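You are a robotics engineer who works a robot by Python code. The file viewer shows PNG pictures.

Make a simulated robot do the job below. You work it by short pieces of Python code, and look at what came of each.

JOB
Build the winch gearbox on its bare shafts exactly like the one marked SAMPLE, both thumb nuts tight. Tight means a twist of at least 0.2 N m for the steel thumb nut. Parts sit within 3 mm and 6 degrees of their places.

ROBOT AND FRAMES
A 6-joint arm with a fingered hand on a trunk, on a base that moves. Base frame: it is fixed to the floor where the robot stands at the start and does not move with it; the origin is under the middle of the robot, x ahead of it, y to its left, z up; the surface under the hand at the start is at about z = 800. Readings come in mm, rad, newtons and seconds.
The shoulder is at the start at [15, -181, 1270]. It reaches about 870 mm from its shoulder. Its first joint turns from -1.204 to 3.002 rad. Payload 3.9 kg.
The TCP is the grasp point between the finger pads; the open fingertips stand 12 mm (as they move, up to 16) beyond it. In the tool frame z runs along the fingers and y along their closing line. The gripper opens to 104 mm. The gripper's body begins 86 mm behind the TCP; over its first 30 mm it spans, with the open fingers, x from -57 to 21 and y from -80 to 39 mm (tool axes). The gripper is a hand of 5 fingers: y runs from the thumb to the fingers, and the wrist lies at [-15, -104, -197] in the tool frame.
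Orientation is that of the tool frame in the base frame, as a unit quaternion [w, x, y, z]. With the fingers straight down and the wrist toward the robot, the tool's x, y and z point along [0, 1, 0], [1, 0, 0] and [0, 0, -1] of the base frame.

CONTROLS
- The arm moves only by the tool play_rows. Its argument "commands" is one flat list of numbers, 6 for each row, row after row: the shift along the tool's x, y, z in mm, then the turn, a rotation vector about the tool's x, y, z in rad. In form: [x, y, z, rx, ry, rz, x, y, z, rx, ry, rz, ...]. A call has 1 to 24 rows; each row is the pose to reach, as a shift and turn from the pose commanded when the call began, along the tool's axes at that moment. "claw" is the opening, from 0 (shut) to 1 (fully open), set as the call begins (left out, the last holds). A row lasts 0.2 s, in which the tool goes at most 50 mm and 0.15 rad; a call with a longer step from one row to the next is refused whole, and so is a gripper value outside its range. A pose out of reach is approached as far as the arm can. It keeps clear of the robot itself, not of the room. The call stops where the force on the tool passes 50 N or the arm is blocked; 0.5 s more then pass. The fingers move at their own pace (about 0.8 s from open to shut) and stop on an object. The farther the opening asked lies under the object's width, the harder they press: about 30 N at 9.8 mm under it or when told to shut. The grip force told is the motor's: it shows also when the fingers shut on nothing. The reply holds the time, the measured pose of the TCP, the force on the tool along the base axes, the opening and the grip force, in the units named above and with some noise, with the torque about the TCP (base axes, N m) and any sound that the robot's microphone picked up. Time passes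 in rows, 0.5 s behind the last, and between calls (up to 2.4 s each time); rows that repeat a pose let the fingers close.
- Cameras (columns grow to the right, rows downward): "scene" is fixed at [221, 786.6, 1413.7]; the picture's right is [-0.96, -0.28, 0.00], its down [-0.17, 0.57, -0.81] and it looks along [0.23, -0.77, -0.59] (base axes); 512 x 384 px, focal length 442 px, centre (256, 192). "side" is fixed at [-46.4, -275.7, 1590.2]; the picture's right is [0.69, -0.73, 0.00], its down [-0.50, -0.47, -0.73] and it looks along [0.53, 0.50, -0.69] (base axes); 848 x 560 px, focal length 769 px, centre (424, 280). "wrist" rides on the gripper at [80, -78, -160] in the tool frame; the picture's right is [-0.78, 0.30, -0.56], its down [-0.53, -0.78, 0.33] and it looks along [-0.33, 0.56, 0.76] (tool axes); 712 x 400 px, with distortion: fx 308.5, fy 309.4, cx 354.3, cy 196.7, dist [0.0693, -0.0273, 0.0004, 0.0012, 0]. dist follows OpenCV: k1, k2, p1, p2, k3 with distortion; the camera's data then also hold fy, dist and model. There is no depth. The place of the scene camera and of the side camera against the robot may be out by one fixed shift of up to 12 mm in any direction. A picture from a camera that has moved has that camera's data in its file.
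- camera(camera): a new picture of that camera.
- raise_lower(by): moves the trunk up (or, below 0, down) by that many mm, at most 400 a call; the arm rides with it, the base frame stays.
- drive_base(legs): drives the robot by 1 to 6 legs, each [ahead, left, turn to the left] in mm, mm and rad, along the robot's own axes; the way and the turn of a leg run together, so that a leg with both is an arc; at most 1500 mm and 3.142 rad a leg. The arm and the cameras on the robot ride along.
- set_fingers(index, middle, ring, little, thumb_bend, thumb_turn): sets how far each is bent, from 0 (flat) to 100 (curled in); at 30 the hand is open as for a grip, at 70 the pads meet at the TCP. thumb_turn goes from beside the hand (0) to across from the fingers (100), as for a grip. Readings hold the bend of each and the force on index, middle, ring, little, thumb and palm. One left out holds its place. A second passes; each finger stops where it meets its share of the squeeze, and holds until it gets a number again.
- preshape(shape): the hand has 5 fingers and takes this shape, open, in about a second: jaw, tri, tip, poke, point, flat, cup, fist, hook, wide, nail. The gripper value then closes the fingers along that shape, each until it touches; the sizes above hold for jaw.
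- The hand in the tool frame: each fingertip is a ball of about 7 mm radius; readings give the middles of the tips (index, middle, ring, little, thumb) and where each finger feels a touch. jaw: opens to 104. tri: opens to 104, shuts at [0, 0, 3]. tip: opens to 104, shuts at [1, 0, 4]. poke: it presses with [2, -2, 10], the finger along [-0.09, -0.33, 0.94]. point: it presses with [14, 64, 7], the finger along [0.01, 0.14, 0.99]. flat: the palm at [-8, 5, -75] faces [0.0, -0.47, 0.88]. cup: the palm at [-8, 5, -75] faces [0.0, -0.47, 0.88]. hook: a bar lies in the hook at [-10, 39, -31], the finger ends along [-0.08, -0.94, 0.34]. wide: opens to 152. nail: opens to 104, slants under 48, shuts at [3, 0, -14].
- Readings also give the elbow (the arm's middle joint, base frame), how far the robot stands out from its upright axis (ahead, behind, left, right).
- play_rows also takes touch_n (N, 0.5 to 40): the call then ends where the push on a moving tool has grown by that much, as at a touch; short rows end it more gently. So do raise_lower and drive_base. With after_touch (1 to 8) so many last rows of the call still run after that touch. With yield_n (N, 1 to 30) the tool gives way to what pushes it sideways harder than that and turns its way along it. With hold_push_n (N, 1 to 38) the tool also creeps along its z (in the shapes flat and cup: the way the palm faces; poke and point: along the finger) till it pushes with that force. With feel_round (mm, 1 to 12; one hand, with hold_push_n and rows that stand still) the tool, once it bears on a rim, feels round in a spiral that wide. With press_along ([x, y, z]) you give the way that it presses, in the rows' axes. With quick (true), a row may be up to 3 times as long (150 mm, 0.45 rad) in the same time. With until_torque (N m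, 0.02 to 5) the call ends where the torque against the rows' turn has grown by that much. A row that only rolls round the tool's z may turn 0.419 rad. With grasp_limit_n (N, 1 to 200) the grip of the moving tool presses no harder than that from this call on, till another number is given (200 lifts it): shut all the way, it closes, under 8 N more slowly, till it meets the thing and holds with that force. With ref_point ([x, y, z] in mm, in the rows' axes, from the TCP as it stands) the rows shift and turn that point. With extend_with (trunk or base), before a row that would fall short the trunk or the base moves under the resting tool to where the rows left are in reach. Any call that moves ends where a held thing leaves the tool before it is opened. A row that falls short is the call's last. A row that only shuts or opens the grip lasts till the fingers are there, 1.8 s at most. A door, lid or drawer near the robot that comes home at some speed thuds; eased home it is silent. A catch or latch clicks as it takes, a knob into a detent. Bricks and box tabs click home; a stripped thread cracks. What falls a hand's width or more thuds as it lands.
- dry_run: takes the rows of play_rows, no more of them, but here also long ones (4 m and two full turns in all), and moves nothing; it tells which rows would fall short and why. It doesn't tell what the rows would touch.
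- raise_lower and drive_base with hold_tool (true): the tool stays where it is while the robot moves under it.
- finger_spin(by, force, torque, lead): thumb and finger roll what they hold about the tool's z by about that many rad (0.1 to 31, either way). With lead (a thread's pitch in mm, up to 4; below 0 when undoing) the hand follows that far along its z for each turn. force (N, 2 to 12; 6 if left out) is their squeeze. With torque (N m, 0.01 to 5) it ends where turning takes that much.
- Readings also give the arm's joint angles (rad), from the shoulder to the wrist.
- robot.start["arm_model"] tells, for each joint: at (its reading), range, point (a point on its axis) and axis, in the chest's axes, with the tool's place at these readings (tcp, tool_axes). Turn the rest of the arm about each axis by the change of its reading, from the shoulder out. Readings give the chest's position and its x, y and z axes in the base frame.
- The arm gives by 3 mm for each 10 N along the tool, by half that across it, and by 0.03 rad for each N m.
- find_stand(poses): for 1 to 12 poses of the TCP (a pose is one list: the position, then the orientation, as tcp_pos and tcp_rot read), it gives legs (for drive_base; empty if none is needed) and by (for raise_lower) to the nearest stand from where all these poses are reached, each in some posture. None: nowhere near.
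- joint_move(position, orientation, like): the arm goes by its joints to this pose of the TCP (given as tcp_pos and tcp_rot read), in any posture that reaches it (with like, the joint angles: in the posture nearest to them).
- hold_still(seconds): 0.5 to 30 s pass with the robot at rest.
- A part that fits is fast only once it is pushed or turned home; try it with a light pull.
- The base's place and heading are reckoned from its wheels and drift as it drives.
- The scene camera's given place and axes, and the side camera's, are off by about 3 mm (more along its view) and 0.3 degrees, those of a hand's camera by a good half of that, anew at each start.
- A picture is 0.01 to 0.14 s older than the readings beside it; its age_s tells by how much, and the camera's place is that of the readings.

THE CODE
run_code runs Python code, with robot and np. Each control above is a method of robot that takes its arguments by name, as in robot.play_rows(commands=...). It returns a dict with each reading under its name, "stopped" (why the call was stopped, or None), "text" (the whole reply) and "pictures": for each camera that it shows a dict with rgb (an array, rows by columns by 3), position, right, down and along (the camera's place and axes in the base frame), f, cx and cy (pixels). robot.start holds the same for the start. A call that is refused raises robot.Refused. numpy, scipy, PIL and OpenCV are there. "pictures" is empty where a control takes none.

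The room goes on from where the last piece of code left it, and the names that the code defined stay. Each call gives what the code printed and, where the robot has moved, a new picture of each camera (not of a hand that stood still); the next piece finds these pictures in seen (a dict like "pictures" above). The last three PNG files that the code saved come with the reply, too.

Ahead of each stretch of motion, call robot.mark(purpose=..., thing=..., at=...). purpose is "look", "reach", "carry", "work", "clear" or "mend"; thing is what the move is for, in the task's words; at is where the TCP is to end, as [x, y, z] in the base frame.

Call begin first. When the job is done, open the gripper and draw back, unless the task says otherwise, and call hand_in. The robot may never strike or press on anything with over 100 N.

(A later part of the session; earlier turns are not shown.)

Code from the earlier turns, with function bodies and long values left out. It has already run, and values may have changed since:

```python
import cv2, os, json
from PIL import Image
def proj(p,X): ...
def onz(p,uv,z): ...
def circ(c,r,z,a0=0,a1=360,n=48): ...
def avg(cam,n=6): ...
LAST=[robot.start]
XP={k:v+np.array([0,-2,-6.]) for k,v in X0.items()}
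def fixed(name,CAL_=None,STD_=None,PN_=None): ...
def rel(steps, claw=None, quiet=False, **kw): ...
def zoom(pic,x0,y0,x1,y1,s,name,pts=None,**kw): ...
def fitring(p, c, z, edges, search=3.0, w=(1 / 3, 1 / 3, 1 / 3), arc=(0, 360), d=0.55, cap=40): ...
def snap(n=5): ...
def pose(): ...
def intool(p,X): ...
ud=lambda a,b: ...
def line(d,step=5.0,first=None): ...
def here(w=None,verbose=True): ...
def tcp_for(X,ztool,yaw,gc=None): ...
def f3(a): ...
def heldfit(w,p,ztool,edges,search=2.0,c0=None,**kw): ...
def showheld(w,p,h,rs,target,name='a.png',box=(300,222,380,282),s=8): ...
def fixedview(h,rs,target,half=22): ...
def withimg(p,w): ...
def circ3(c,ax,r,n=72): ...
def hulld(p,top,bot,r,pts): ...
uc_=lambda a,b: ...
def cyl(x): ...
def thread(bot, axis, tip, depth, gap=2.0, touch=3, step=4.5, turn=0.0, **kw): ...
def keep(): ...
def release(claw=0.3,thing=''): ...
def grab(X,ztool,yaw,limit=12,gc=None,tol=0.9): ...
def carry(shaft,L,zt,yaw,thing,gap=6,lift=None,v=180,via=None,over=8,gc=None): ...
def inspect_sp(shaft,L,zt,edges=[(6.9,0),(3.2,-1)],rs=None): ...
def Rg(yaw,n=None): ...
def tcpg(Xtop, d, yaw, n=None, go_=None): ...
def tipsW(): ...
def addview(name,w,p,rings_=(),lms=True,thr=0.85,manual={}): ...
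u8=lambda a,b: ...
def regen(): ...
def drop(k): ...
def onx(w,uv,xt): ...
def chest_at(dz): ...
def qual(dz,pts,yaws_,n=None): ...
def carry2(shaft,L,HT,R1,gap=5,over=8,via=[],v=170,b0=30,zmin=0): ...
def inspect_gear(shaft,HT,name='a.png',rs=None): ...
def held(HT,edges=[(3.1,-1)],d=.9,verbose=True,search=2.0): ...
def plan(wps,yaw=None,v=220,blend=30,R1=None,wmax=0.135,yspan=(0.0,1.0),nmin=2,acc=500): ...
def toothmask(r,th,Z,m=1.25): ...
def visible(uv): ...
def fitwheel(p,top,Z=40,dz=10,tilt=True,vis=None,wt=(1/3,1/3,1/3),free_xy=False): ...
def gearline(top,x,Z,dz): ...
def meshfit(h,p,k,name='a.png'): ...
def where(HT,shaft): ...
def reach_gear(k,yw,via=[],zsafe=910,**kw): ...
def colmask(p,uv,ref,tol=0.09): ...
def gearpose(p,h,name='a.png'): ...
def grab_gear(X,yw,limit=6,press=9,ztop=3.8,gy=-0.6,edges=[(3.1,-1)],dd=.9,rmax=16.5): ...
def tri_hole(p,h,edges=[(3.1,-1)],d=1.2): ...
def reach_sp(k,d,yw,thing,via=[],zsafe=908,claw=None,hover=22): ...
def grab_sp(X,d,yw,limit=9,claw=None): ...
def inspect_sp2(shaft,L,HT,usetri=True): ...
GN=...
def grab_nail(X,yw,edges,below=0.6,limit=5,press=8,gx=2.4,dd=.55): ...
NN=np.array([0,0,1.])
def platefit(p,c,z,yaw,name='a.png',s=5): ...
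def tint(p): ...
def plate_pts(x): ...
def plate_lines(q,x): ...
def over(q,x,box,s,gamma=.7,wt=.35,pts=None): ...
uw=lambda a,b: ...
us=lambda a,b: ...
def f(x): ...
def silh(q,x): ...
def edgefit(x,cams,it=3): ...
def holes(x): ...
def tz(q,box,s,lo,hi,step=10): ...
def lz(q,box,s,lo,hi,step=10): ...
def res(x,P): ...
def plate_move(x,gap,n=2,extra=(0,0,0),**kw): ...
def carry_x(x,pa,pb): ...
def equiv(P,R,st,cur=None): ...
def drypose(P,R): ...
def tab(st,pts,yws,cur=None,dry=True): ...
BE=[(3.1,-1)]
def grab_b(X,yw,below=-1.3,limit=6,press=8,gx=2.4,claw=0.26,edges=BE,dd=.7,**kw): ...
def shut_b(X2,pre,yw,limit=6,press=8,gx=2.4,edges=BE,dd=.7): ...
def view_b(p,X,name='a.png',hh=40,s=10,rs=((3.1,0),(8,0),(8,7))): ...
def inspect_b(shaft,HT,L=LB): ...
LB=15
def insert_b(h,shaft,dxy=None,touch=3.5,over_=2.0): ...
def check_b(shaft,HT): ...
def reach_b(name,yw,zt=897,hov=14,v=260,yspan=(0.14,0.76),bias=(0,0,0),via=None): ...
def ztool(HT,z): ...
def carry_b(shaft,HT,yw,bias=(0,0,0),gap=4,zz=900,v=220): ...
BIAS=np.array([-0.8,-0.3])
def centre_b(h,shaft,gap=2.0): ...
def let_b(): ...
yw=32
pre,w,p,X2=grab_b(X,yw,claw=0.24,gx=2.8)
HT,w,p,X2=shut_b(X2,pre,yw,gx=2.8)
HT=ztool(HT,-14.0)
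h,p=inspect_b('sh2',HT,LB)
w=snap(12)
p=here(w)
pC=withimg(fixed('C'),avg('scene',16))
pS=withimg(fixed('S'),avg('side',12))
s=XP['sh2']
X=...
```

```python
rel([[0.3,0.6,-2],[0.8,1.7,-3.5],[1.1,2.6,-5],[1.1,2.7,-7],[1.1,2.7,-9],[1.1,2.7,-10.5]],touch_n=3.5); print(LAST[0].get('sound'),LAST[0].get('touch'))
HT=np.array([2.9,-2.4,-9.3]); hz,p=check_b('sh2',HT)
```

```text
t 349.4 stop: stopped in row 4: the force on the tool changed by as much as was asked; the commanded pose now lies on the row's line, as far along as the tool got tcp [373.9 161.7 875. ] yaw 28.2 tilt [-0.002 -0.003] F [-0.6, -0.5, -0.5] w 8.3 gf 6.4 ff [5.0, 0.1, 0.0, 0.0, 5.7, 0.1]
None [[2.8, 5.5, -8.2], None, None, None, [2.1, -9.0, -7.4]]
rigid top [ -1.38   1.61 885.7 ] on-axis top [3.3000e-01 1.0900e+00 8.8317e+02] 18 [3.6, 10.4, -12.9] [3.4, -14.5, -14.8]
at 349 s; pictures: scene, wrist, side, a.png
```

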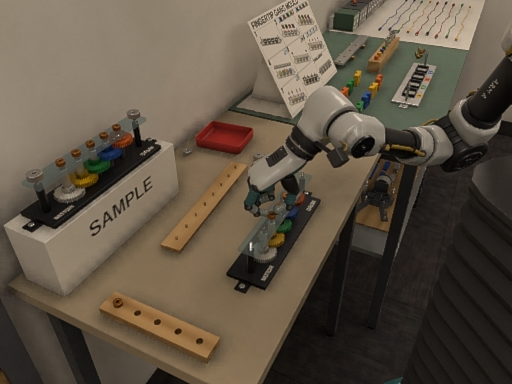

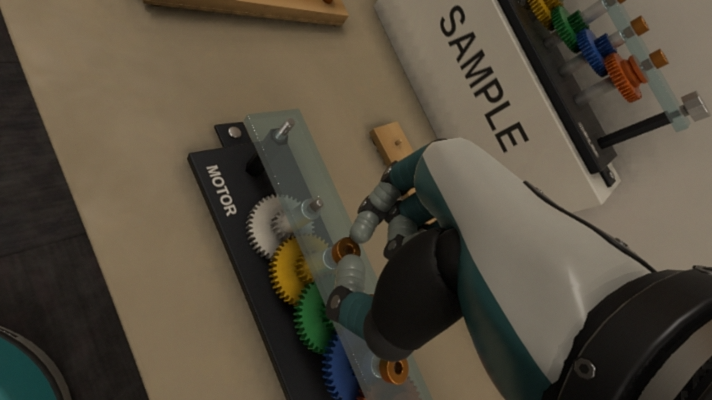

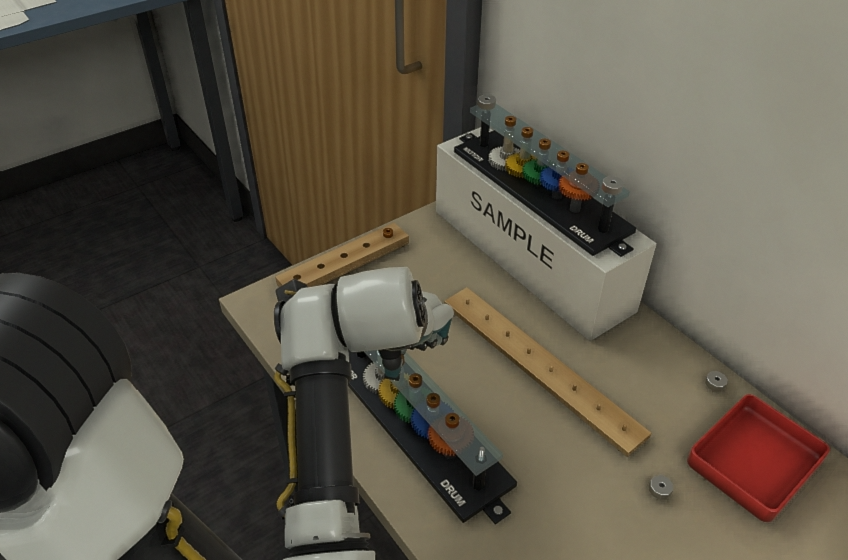

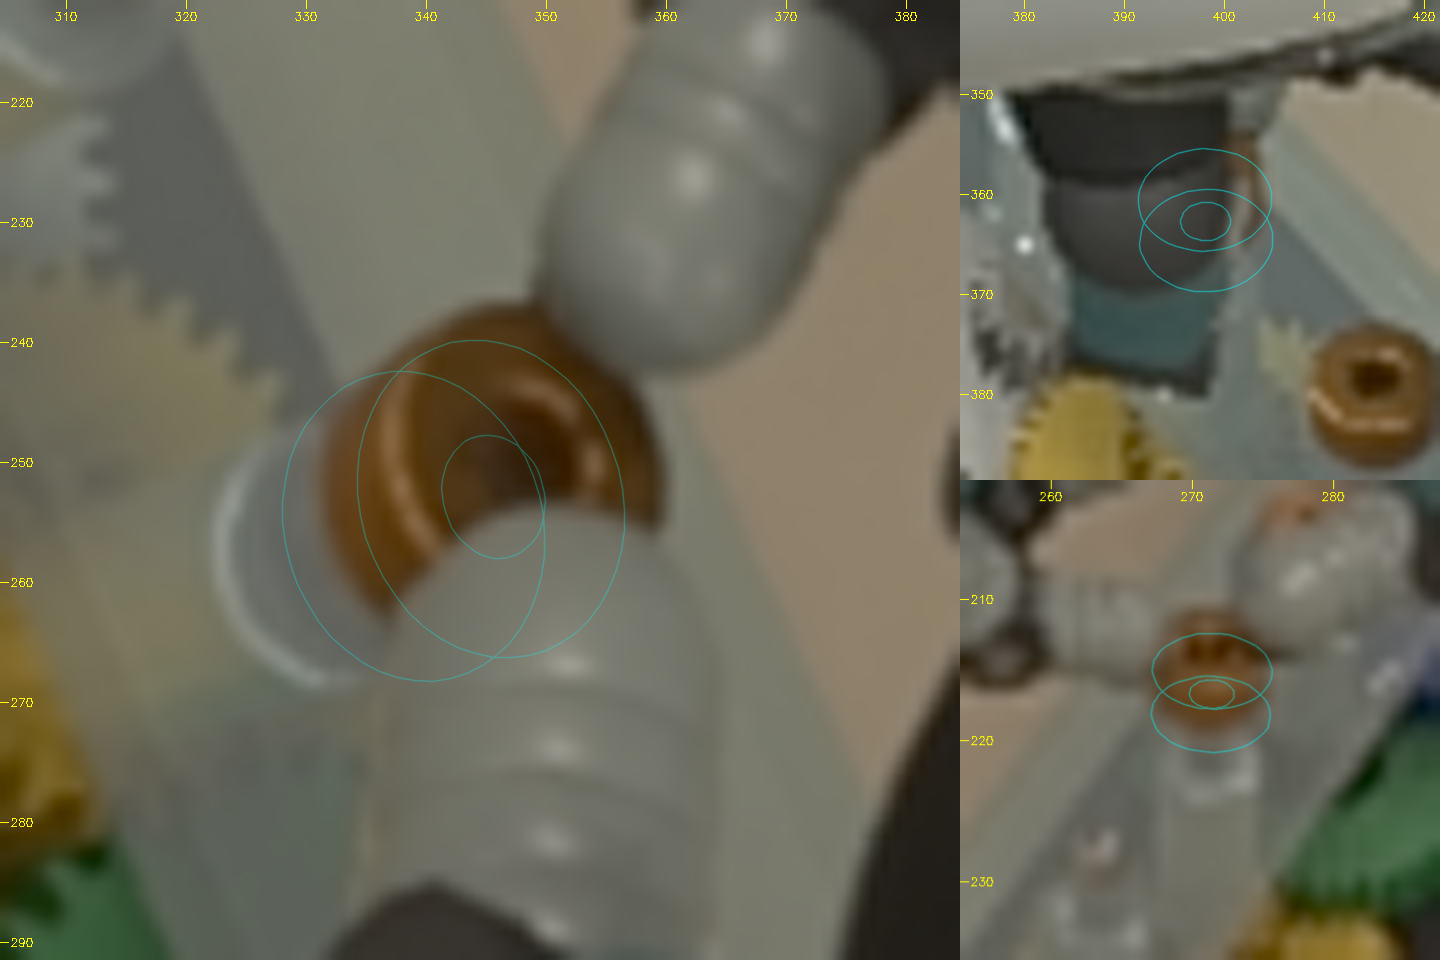

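```python
rel([[-0.3,-0.9,-1],[-0.3,-0.9,-2.5],[-0.3,-0.9,-4]],touch_n=4)
w=snap(4); p=here(w,verbose=False); let_b()
hz,p=check_b('sh2',intool(p,np.r_[XP['sh2'][:2],879.7]))
```

```text
t 350.4 stop: None tcp [374.  160.5 872.3] yaw 28.2 tilt [-0.002 -0.003] F [-0.3, -1.5, 2.1] w 8.4 gf 6.1 ff [5.9, 0.0, 0.1, 0.0, 6.7, 0.0]
25.0 [0.1, 0.1, 0.1, 0.0, 0.0, 0.1] None
rigid top [ 8.1000e-01 -1.5000e-01  8.7925e+02] on-axis top [3.0000e-02 1.0000e-01 8.8041e+02] 16 [2.8, 19.7, -12.2] [2.1, -21.2, -14.8]
at 352 s; pictures: scene, wrist, side, a.png
```

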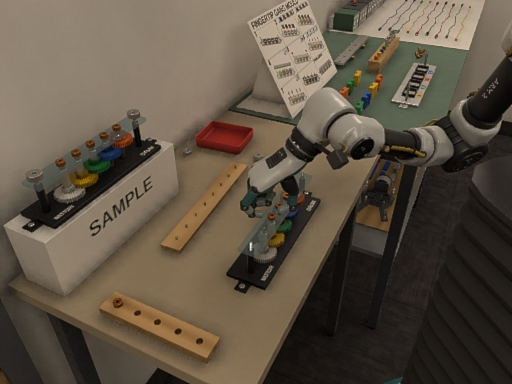

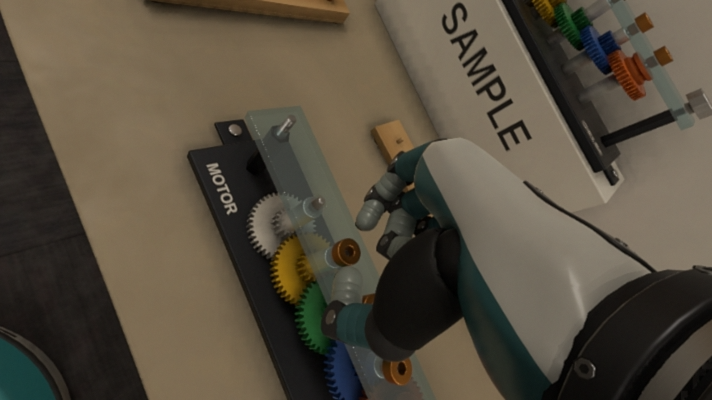

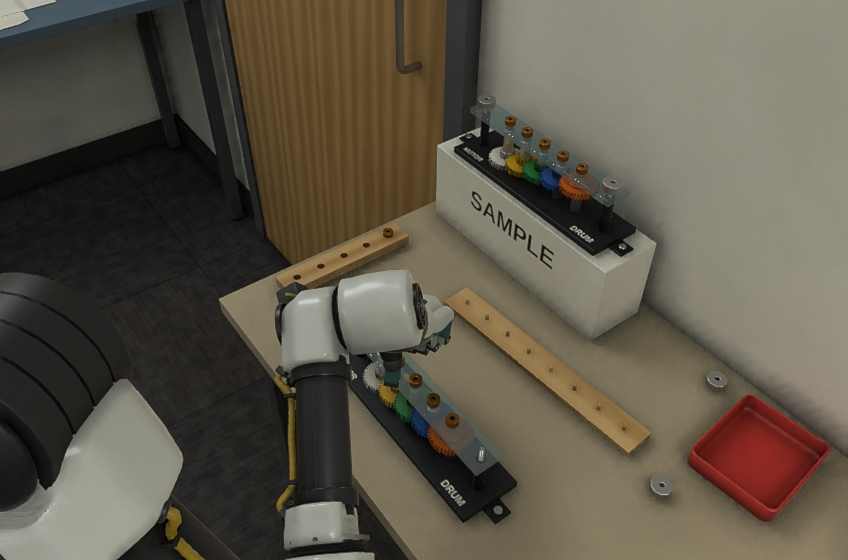

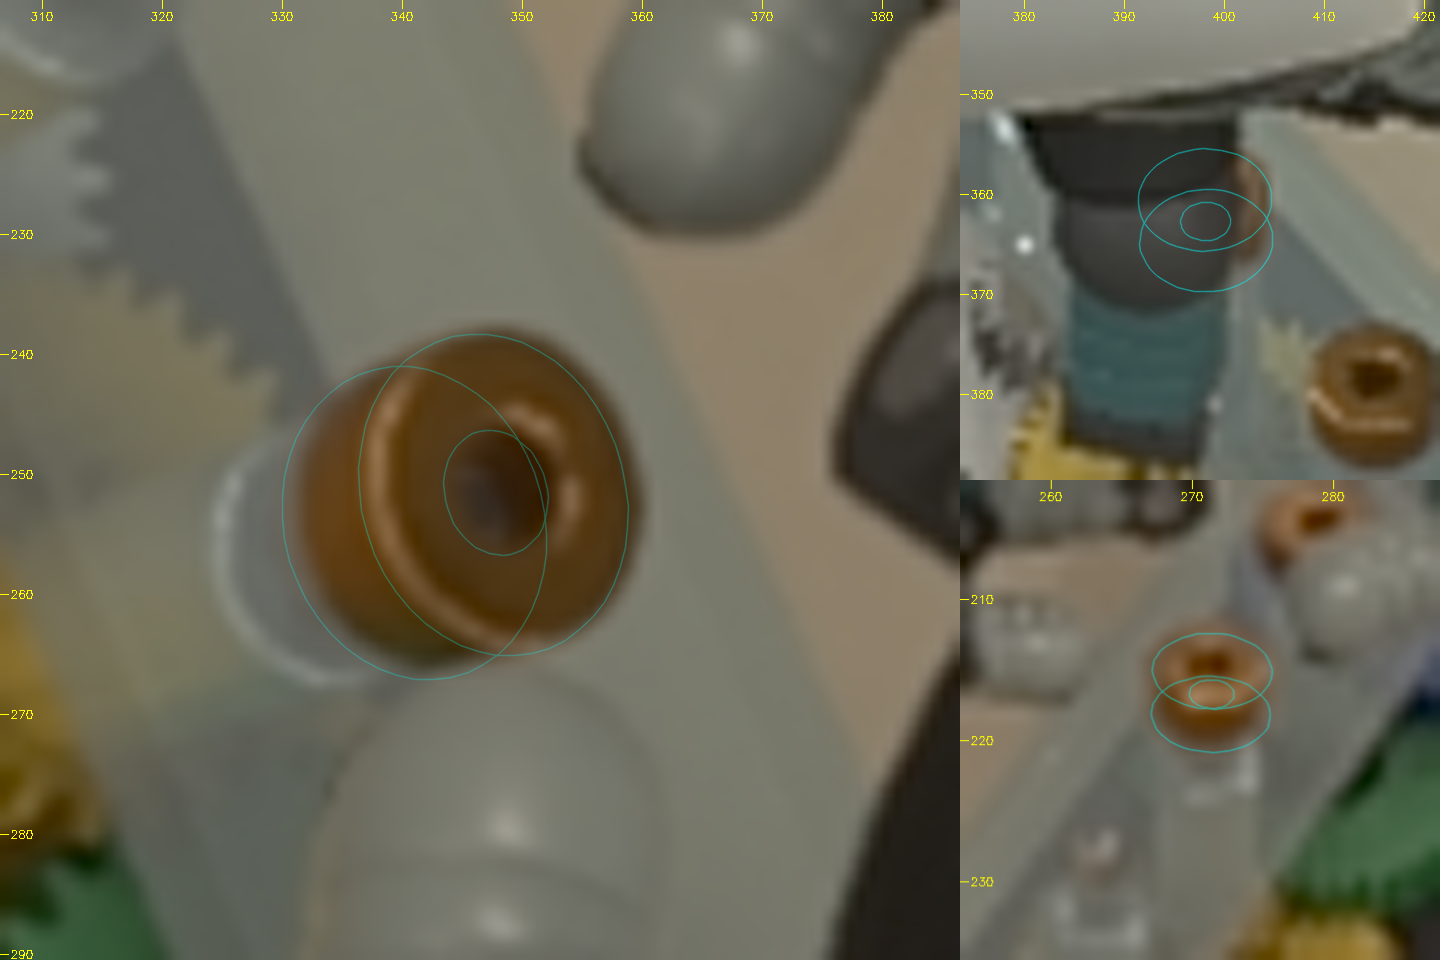

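```python
yw=28; print(drypose(tcpg(XP['b5'],6,yw,NN,GN),Rg(yw,NN)).split('\n')[0])
X,p=reach_b('b5',yw,hov=16,bias=(-1.5,0.5,0))
```

```text
every row is in reach
t 355.3 stop: None tcp [575.4 389.6 823.7] yaw 28.2 tilt [-0.003 -0.001] F [0.4, -0.2, -0.2] w 25.0 gf 0.1 ff [0.0, 0.0, 0.1, 0.0, 0.0, 0.0]
few landmarks []
b5 [-0.25 -0.25  0.  ] 20 in tool [ 0.25 -0.81 -0.45]
at 355 s; pictures: scene, wrist, side, a.png
```

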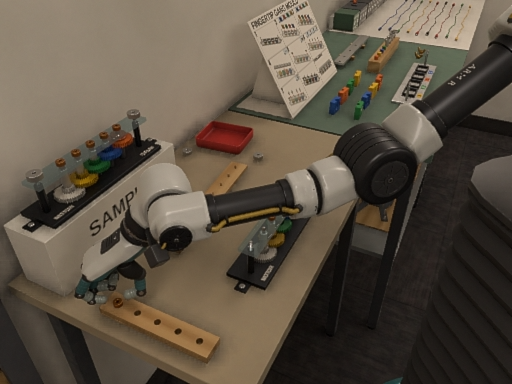

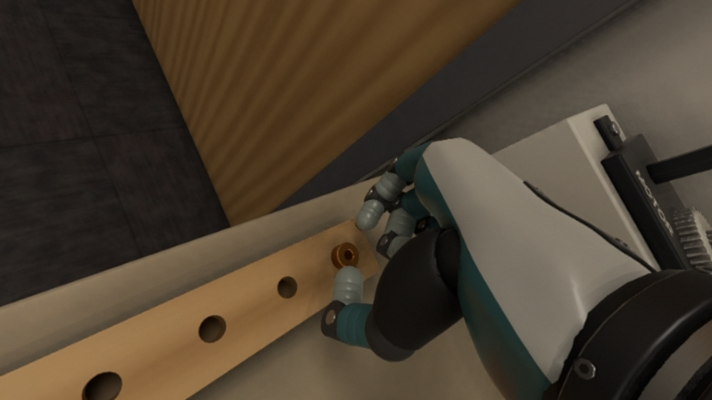

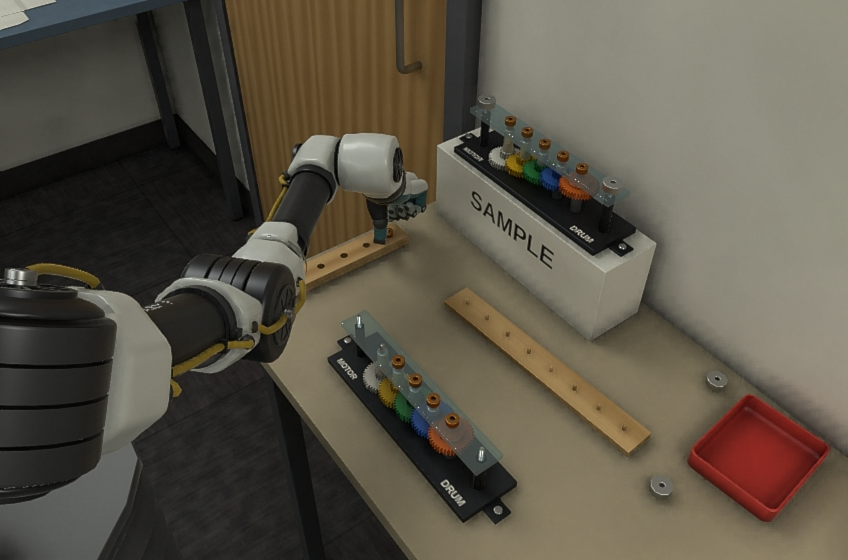

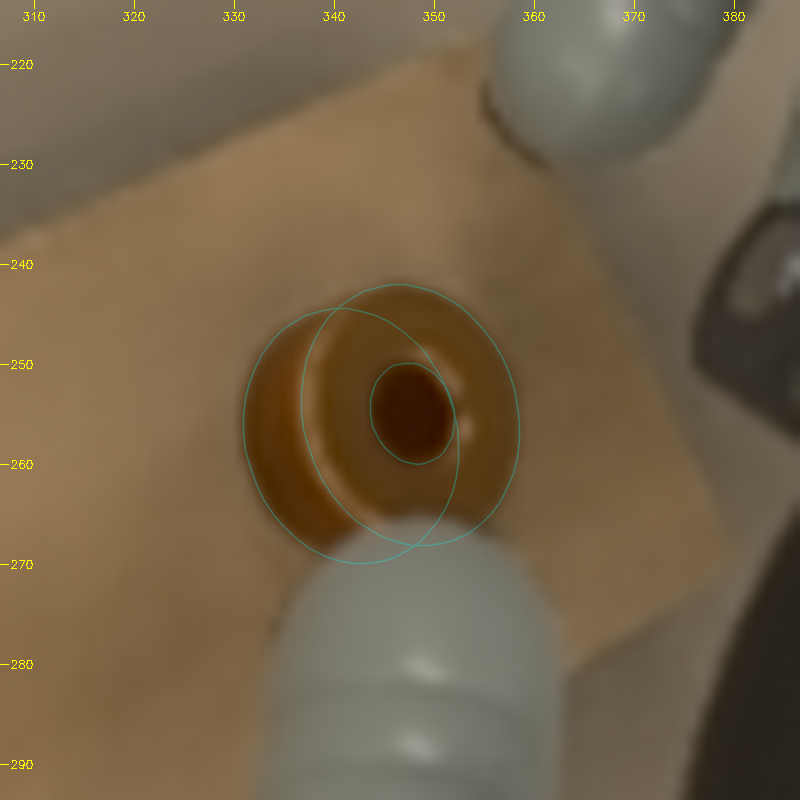

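```python
pre,w,p,X2=grab_b(X,yw,claw=0.24,gx=2.8)
HT,w,p,X2=shut_b(X2,pre,yw,gx=2.8)
HT=ztool(HT,-14.0); im0=view_b(p,X2,None)
robot.mark(purpose='carry',thing='bushing',at=f3(XP['sh1']+[0,0,-11]))
rel([[0,0,3],[0,0,6],[0,0,10],[0,0,15],[0,0,22],[0,0,28]])
print(LAST[0]['fingertips'][0],LAST[0]['fingertips'][4],LAST[0].get('touch'))
w=snap(8); p=here(w,verbose=False); a,R=pose(); h,sc_=fitring(p,a+R@HT,(a+R@HT)[2],BE,d=.7,search=4); print(np.round(HT,2),np.round(intool(p,h),2),sc_)
Image.fromarray(np.hstack([im0,view_b(p,h,None)])).save('a.png')
```

```text
touched [[5.4, 15.4, -7.0], None, None, None, None] 25.2
few landmarks []
before closing [  4.24  -0.48 -14.59] 22 [[ 18.9   7.5  -0.3]
 [-17.2 -11.7   0.3]] [1.2, 0.6, 1.1]
corrected
t 359.6 stop: None tcp [576.  389.4 811.4] yaw 28.2 tilt [-0.003 -0.001] F [-0.4, 0.0, -0.2] w 11.3 gf 5.9 ff [5.3, 0.0, 0.0, 0.0, 5.4, 0.0]
[[3.8, 7.8, -12.3], None, None, None, [2.5, -9.2, -12.7]]
few landmarks []
seated [  2.62  -1.2  -14.73] [-0.8  0.5] [4.0, 11.2, -13.8] [2.7, -14.4, -15.4] [13.2, 0.1, 0.0, 0.1, 11.2, 0.0] [[4.2, 8.4, -10.0], None, None, None, [1.9, -9.4, -11.9]] 11.2
t 362.2 stop: None tcp [576.7 389.9 832.8] yaw 27.7 tilt [-0.002  0.001] F [-0.5, -0.4, -0.4] w 10.6 gf 6.8 ff [5.4, 0.1, 0.1, 0.0, 5.4, 0.0]
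[3.7, 11.3, -13.9] [2.7, -14.4, -15.4] [[2.9, 7.1, -11.5], None, None, None, [1.4, -8.0, -13.6]]
few landmarks []
[  2.23  -0.82 -14.  ] [  2.69  -1.48 -14.  ] 18.542007446289062
at 362 s; pictures: scene, wrist, side, a.png
```

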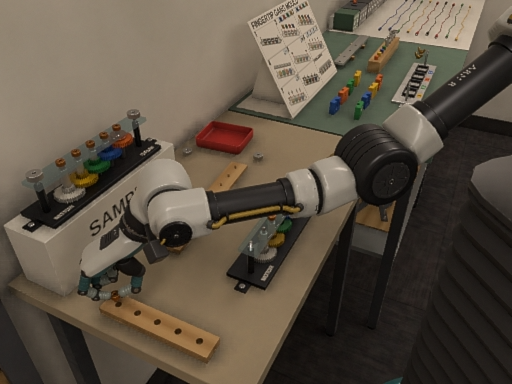

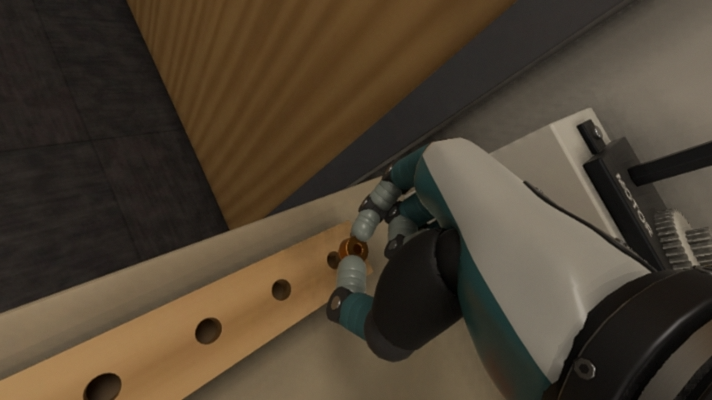

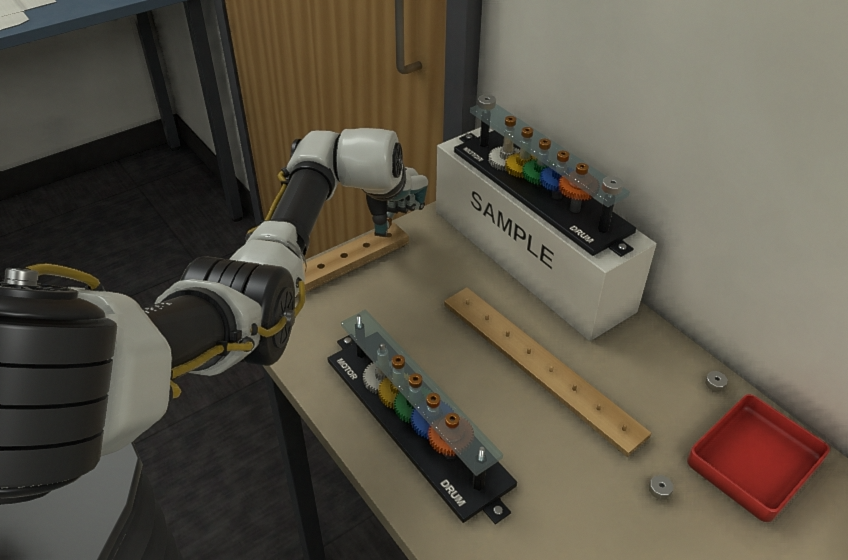

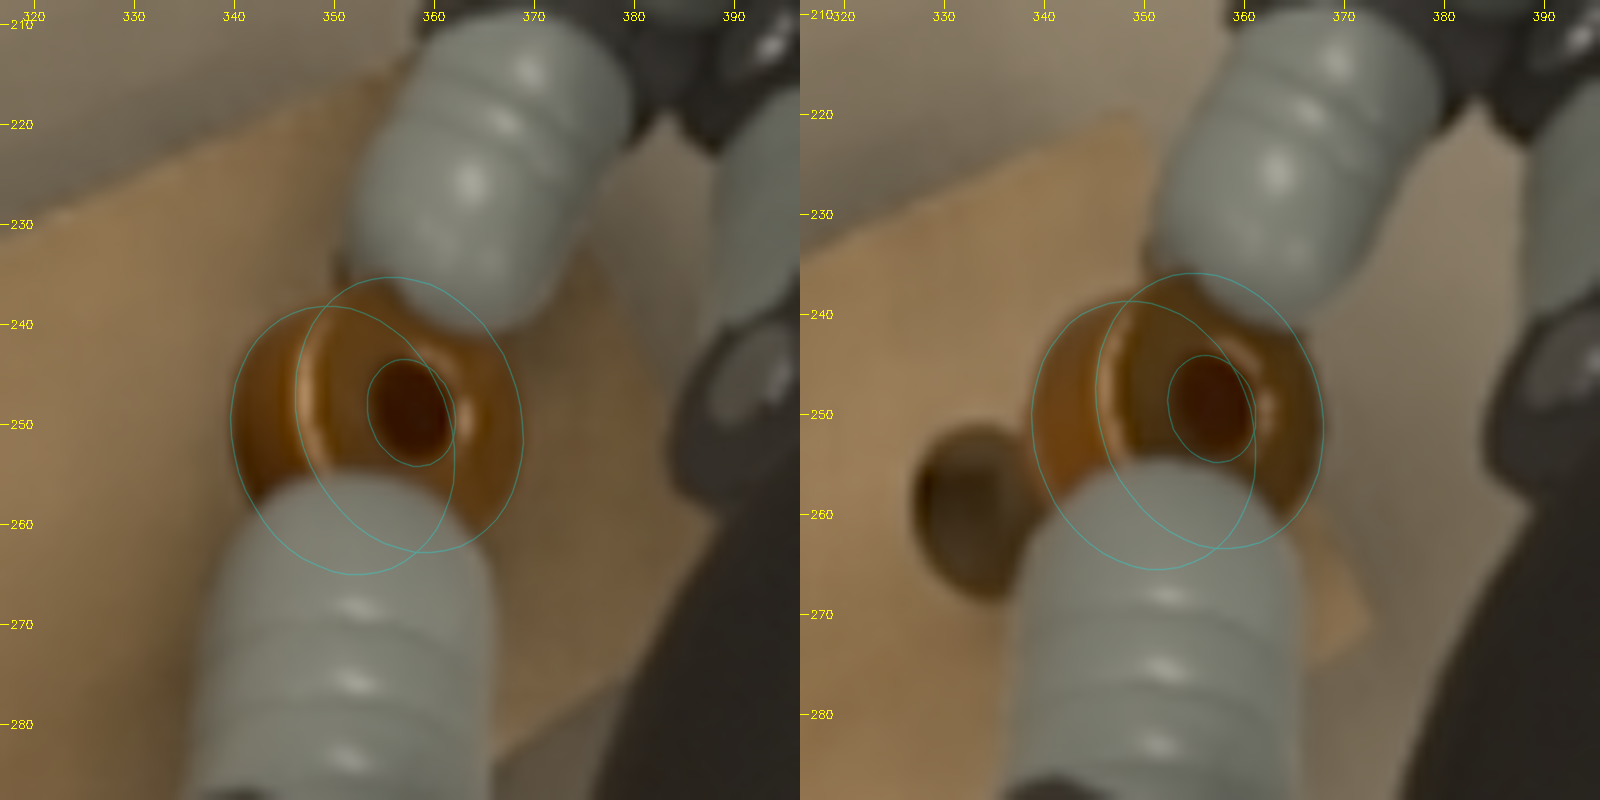

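```python
HT=intool(p,h)
carry_b('sh1',HT,28,bias=(0,1.0,0),gap=5,v=200)
h,p=inspect_b('sh1',HT,LB); print((XP['sh1']-h)[:2]+BIAS)
```

```text
t 365.9 stop: None tcp [380.6 193.6 881.7] yaw 28.2 tilt [-0.003 -0.001] F [-0.3, -0.4, -1.2] w 10.2 gf 6.1 ff [5.0, 0.0, 0.0, 0.0, 5.0, 0.0]
locate 7 rms 0.30 [('cornerMb', np.float64(0.7))] [ 0.5  0.1  0.1 -4.7  3.1  4.4]
in tool [  3.36  -2.2  -14.  ] 23 to go [ 1.06  1.2  -6.2 ] tilt [-0.002  0.001] [4.5, 11.1, -14.5] [2.7, -14.4, -15.4]
[0.25668917 0.90226972]
at 366 s; pictures: scene, wrist, side, a.png
```

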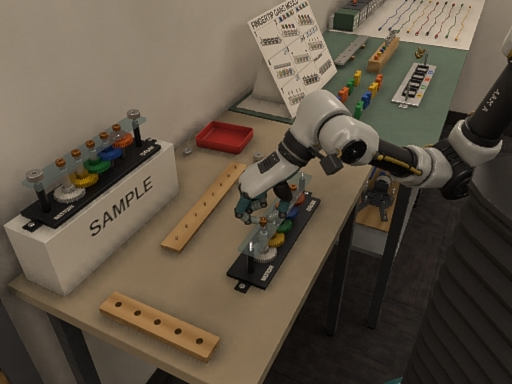

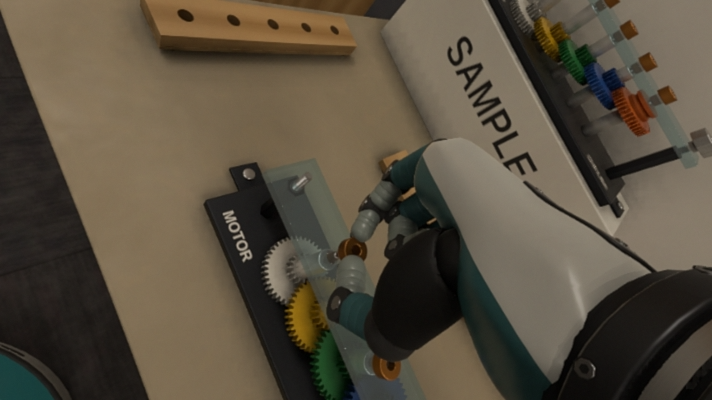

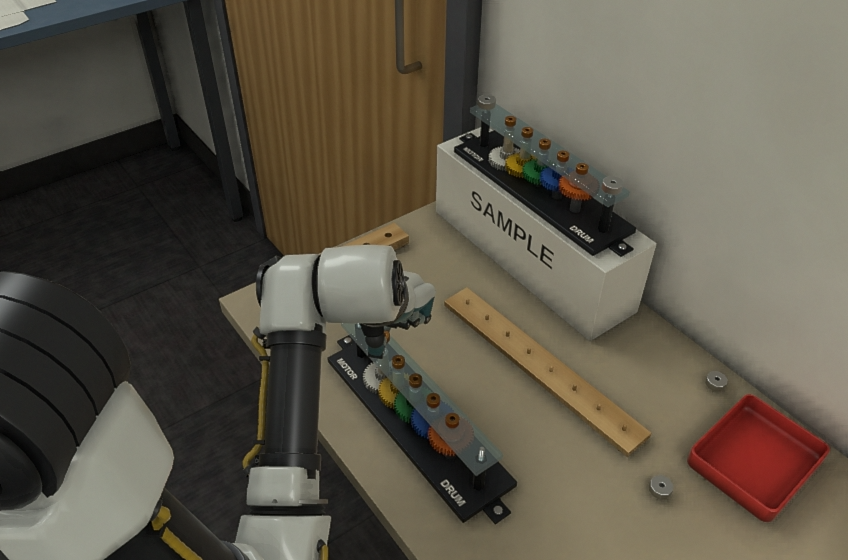

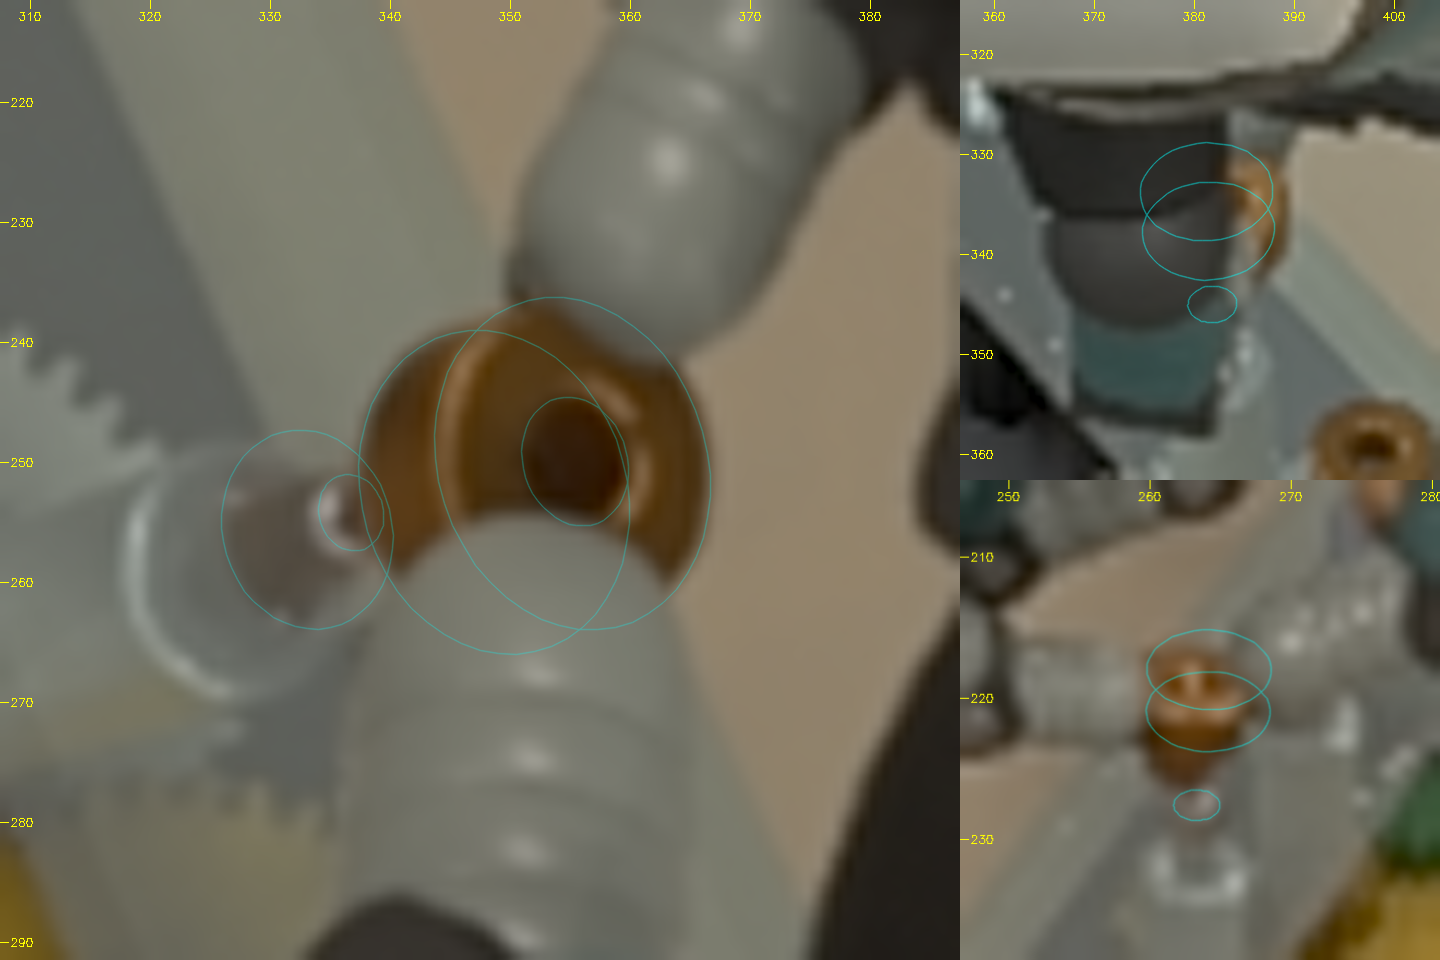

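```python
w=snap(12); p=here(w); pC=withimg(fixed('C'),avg('scene',20)); pS=withimg(fixed('S'),avg('side',12)); s=XP['sh1']
def bush_lines(q,top,tilt):
    ax=np.array([tilt[0],tilt[1],-1.]); ax/=np.linalg.norm(ax); u=np.cross(ax,[0,1,0]); u/=np.linalg.norm(u); v=np.cross(ax,u); t=np.linspace(0,2*np.pi,49)[:,None]
    return [proj(q,top+ax*d+r_*(np.cos(t)*u+np.sin(t)*v)) for r_,d in ((3.1,0),(7.7,0.3),(7.7,6.7),(4.6,14))]
def bview(top,tilt,s,name='a.png'):
    ims=[]
    for q,hh in ((p,24),(pC,10),(pS,14)):
        c=proj(q,top-[0,0,8])[0]; box=(int(c[0])-hh,int(c[1])-hh,int(c[0])+hh,int(c[1])+hh); k=600//(2*hh)
        L=bush_lines(q,top,tilt)+[proj(q,circ(s,2,s[2]))]
        a_=zoom(q,*box,k,None,gamma=.7,step=5); b_=cv2.addWeighted(zoom(q,*box,k,None,gamma=.7,step=5,lines=L),.45,a_,.55,0)
        ims.append(cv2.resize(np.vstack([a_,b_]),(600,1200)))
    Image.fromarray(np.hstack(ims)).save(name)
top=onz(p,proj(p,h)[0],h[2]-2.0); print(top-s,intool(p,top),LAST[0]['touch'])
bview(top,(0.08,0.05),s)
```

```text
locate 7 rms 0.29 [('cornerMb', np.float64(0.7))] [ 0.5  0.1  0.1 -4.8  3.1  4.6]
[ 0.34475791 -1.64534039 19.19613585] [  2.31369168  -1.14341051 -12.01860912] [[1.7, 5.8, -10.0], None, None, None, [1.2, -8.7, -11.7]]
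at 366 s; pictures: a.png
```

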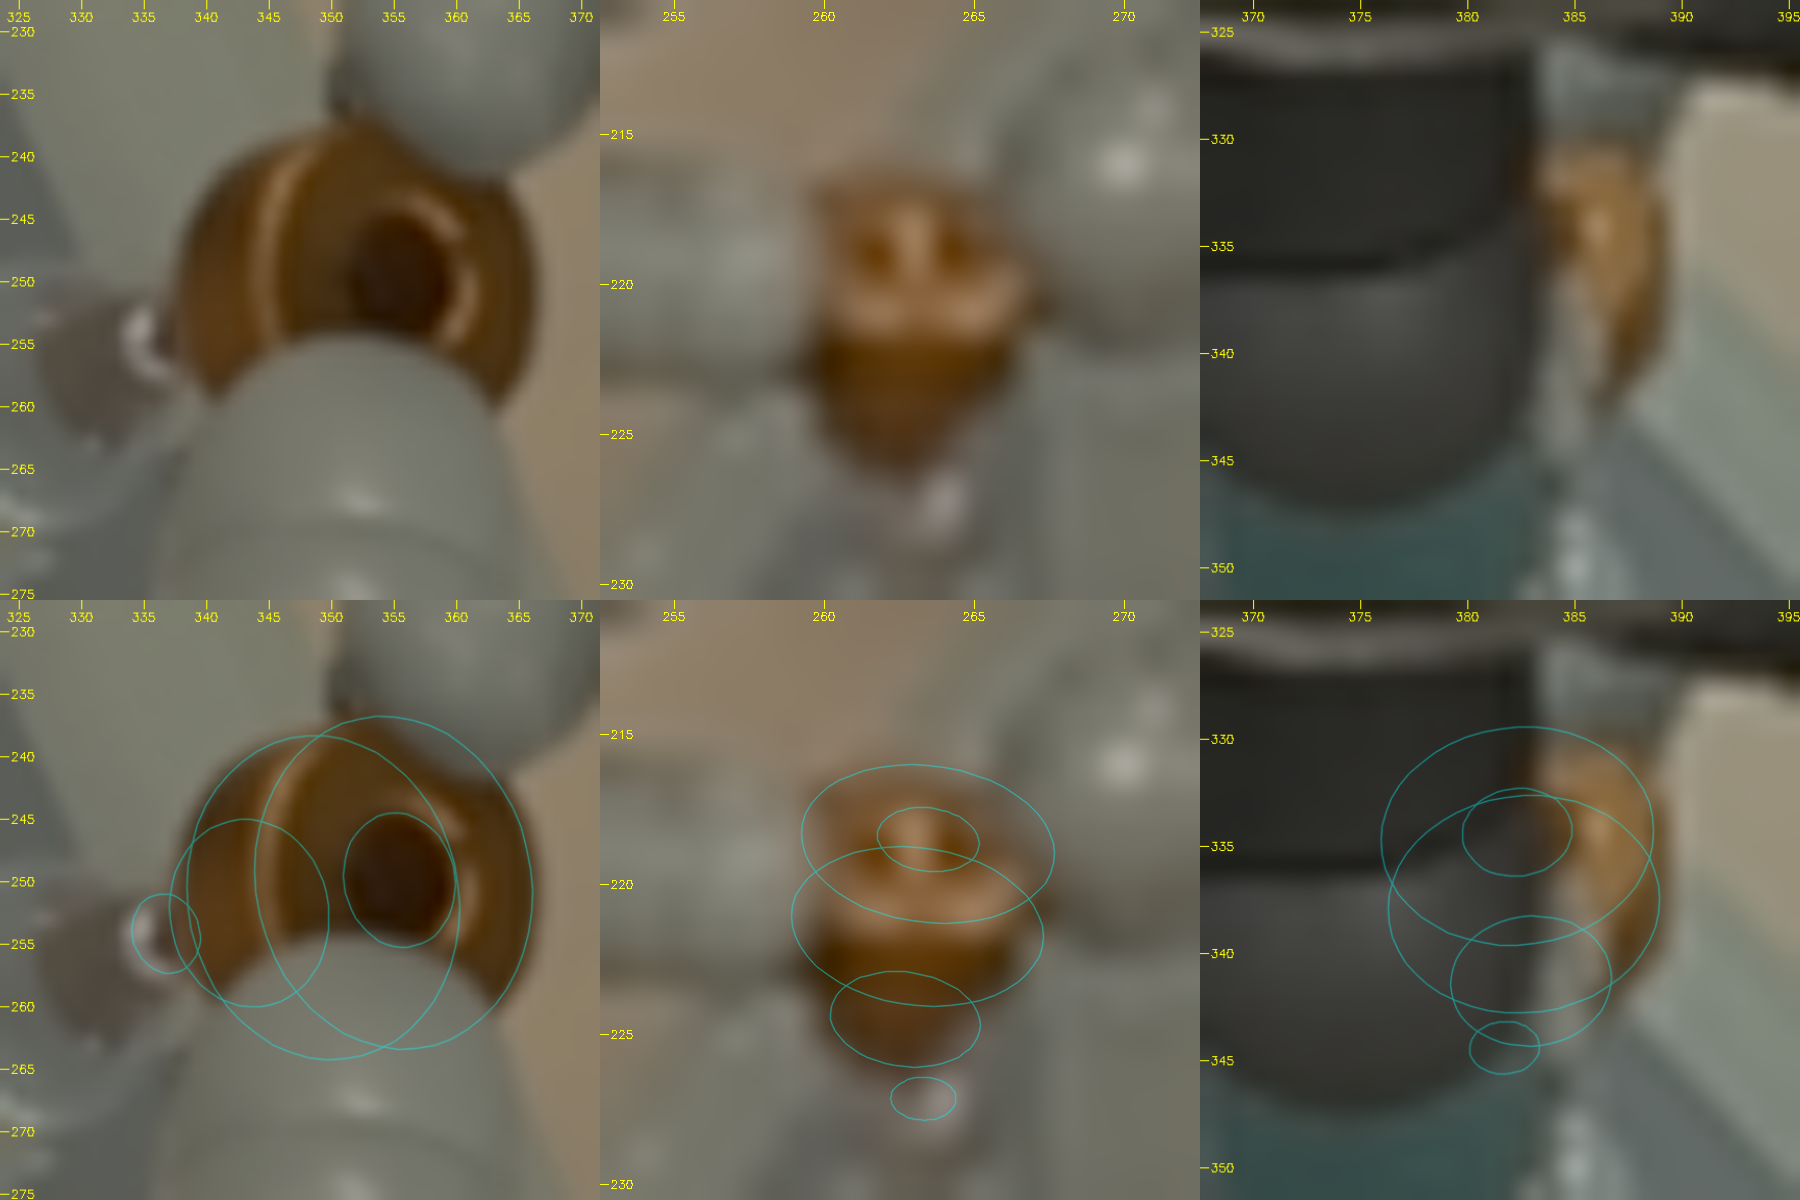

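```python
HT=intool(p,onz(p,proj(p,h)[0],h[2]-2.9))
d=np.array([-1.9,1.0,-2.3]); rel([d*[.6,.6,.4],d],quiet=True)
w=snap(10); p=here(w); pC=withimg(fixed('C'),avg('scene',20)); pS=withimg(fixed('S'),avg('side',12)); a,R=pose(); top,sc_=fitring(p,a+R@HT,(a+R@HT)[2],BE,d=.7,search=2.5)
print(np.round(top-s,2),np.round(intool(p,top),2),np.round(HT,2),LAST[0]['touch'])
bview(top,(0.07,0.06),s)
```

```text
locate 7 rms 0.23 [] [ 0.6  0.2 -0.5 -4.7  2.1  2.7]
[-0.62 -0.79 15.82] [  1.75  -0.72 -11.12] [  1.84  -0.68 -11.12] [[2.1, 6.3, -9.7], None, None, None, [1.9, -8.4, -12.3]]
at 367 s; pictures: scene, wrist, side, a.png
```

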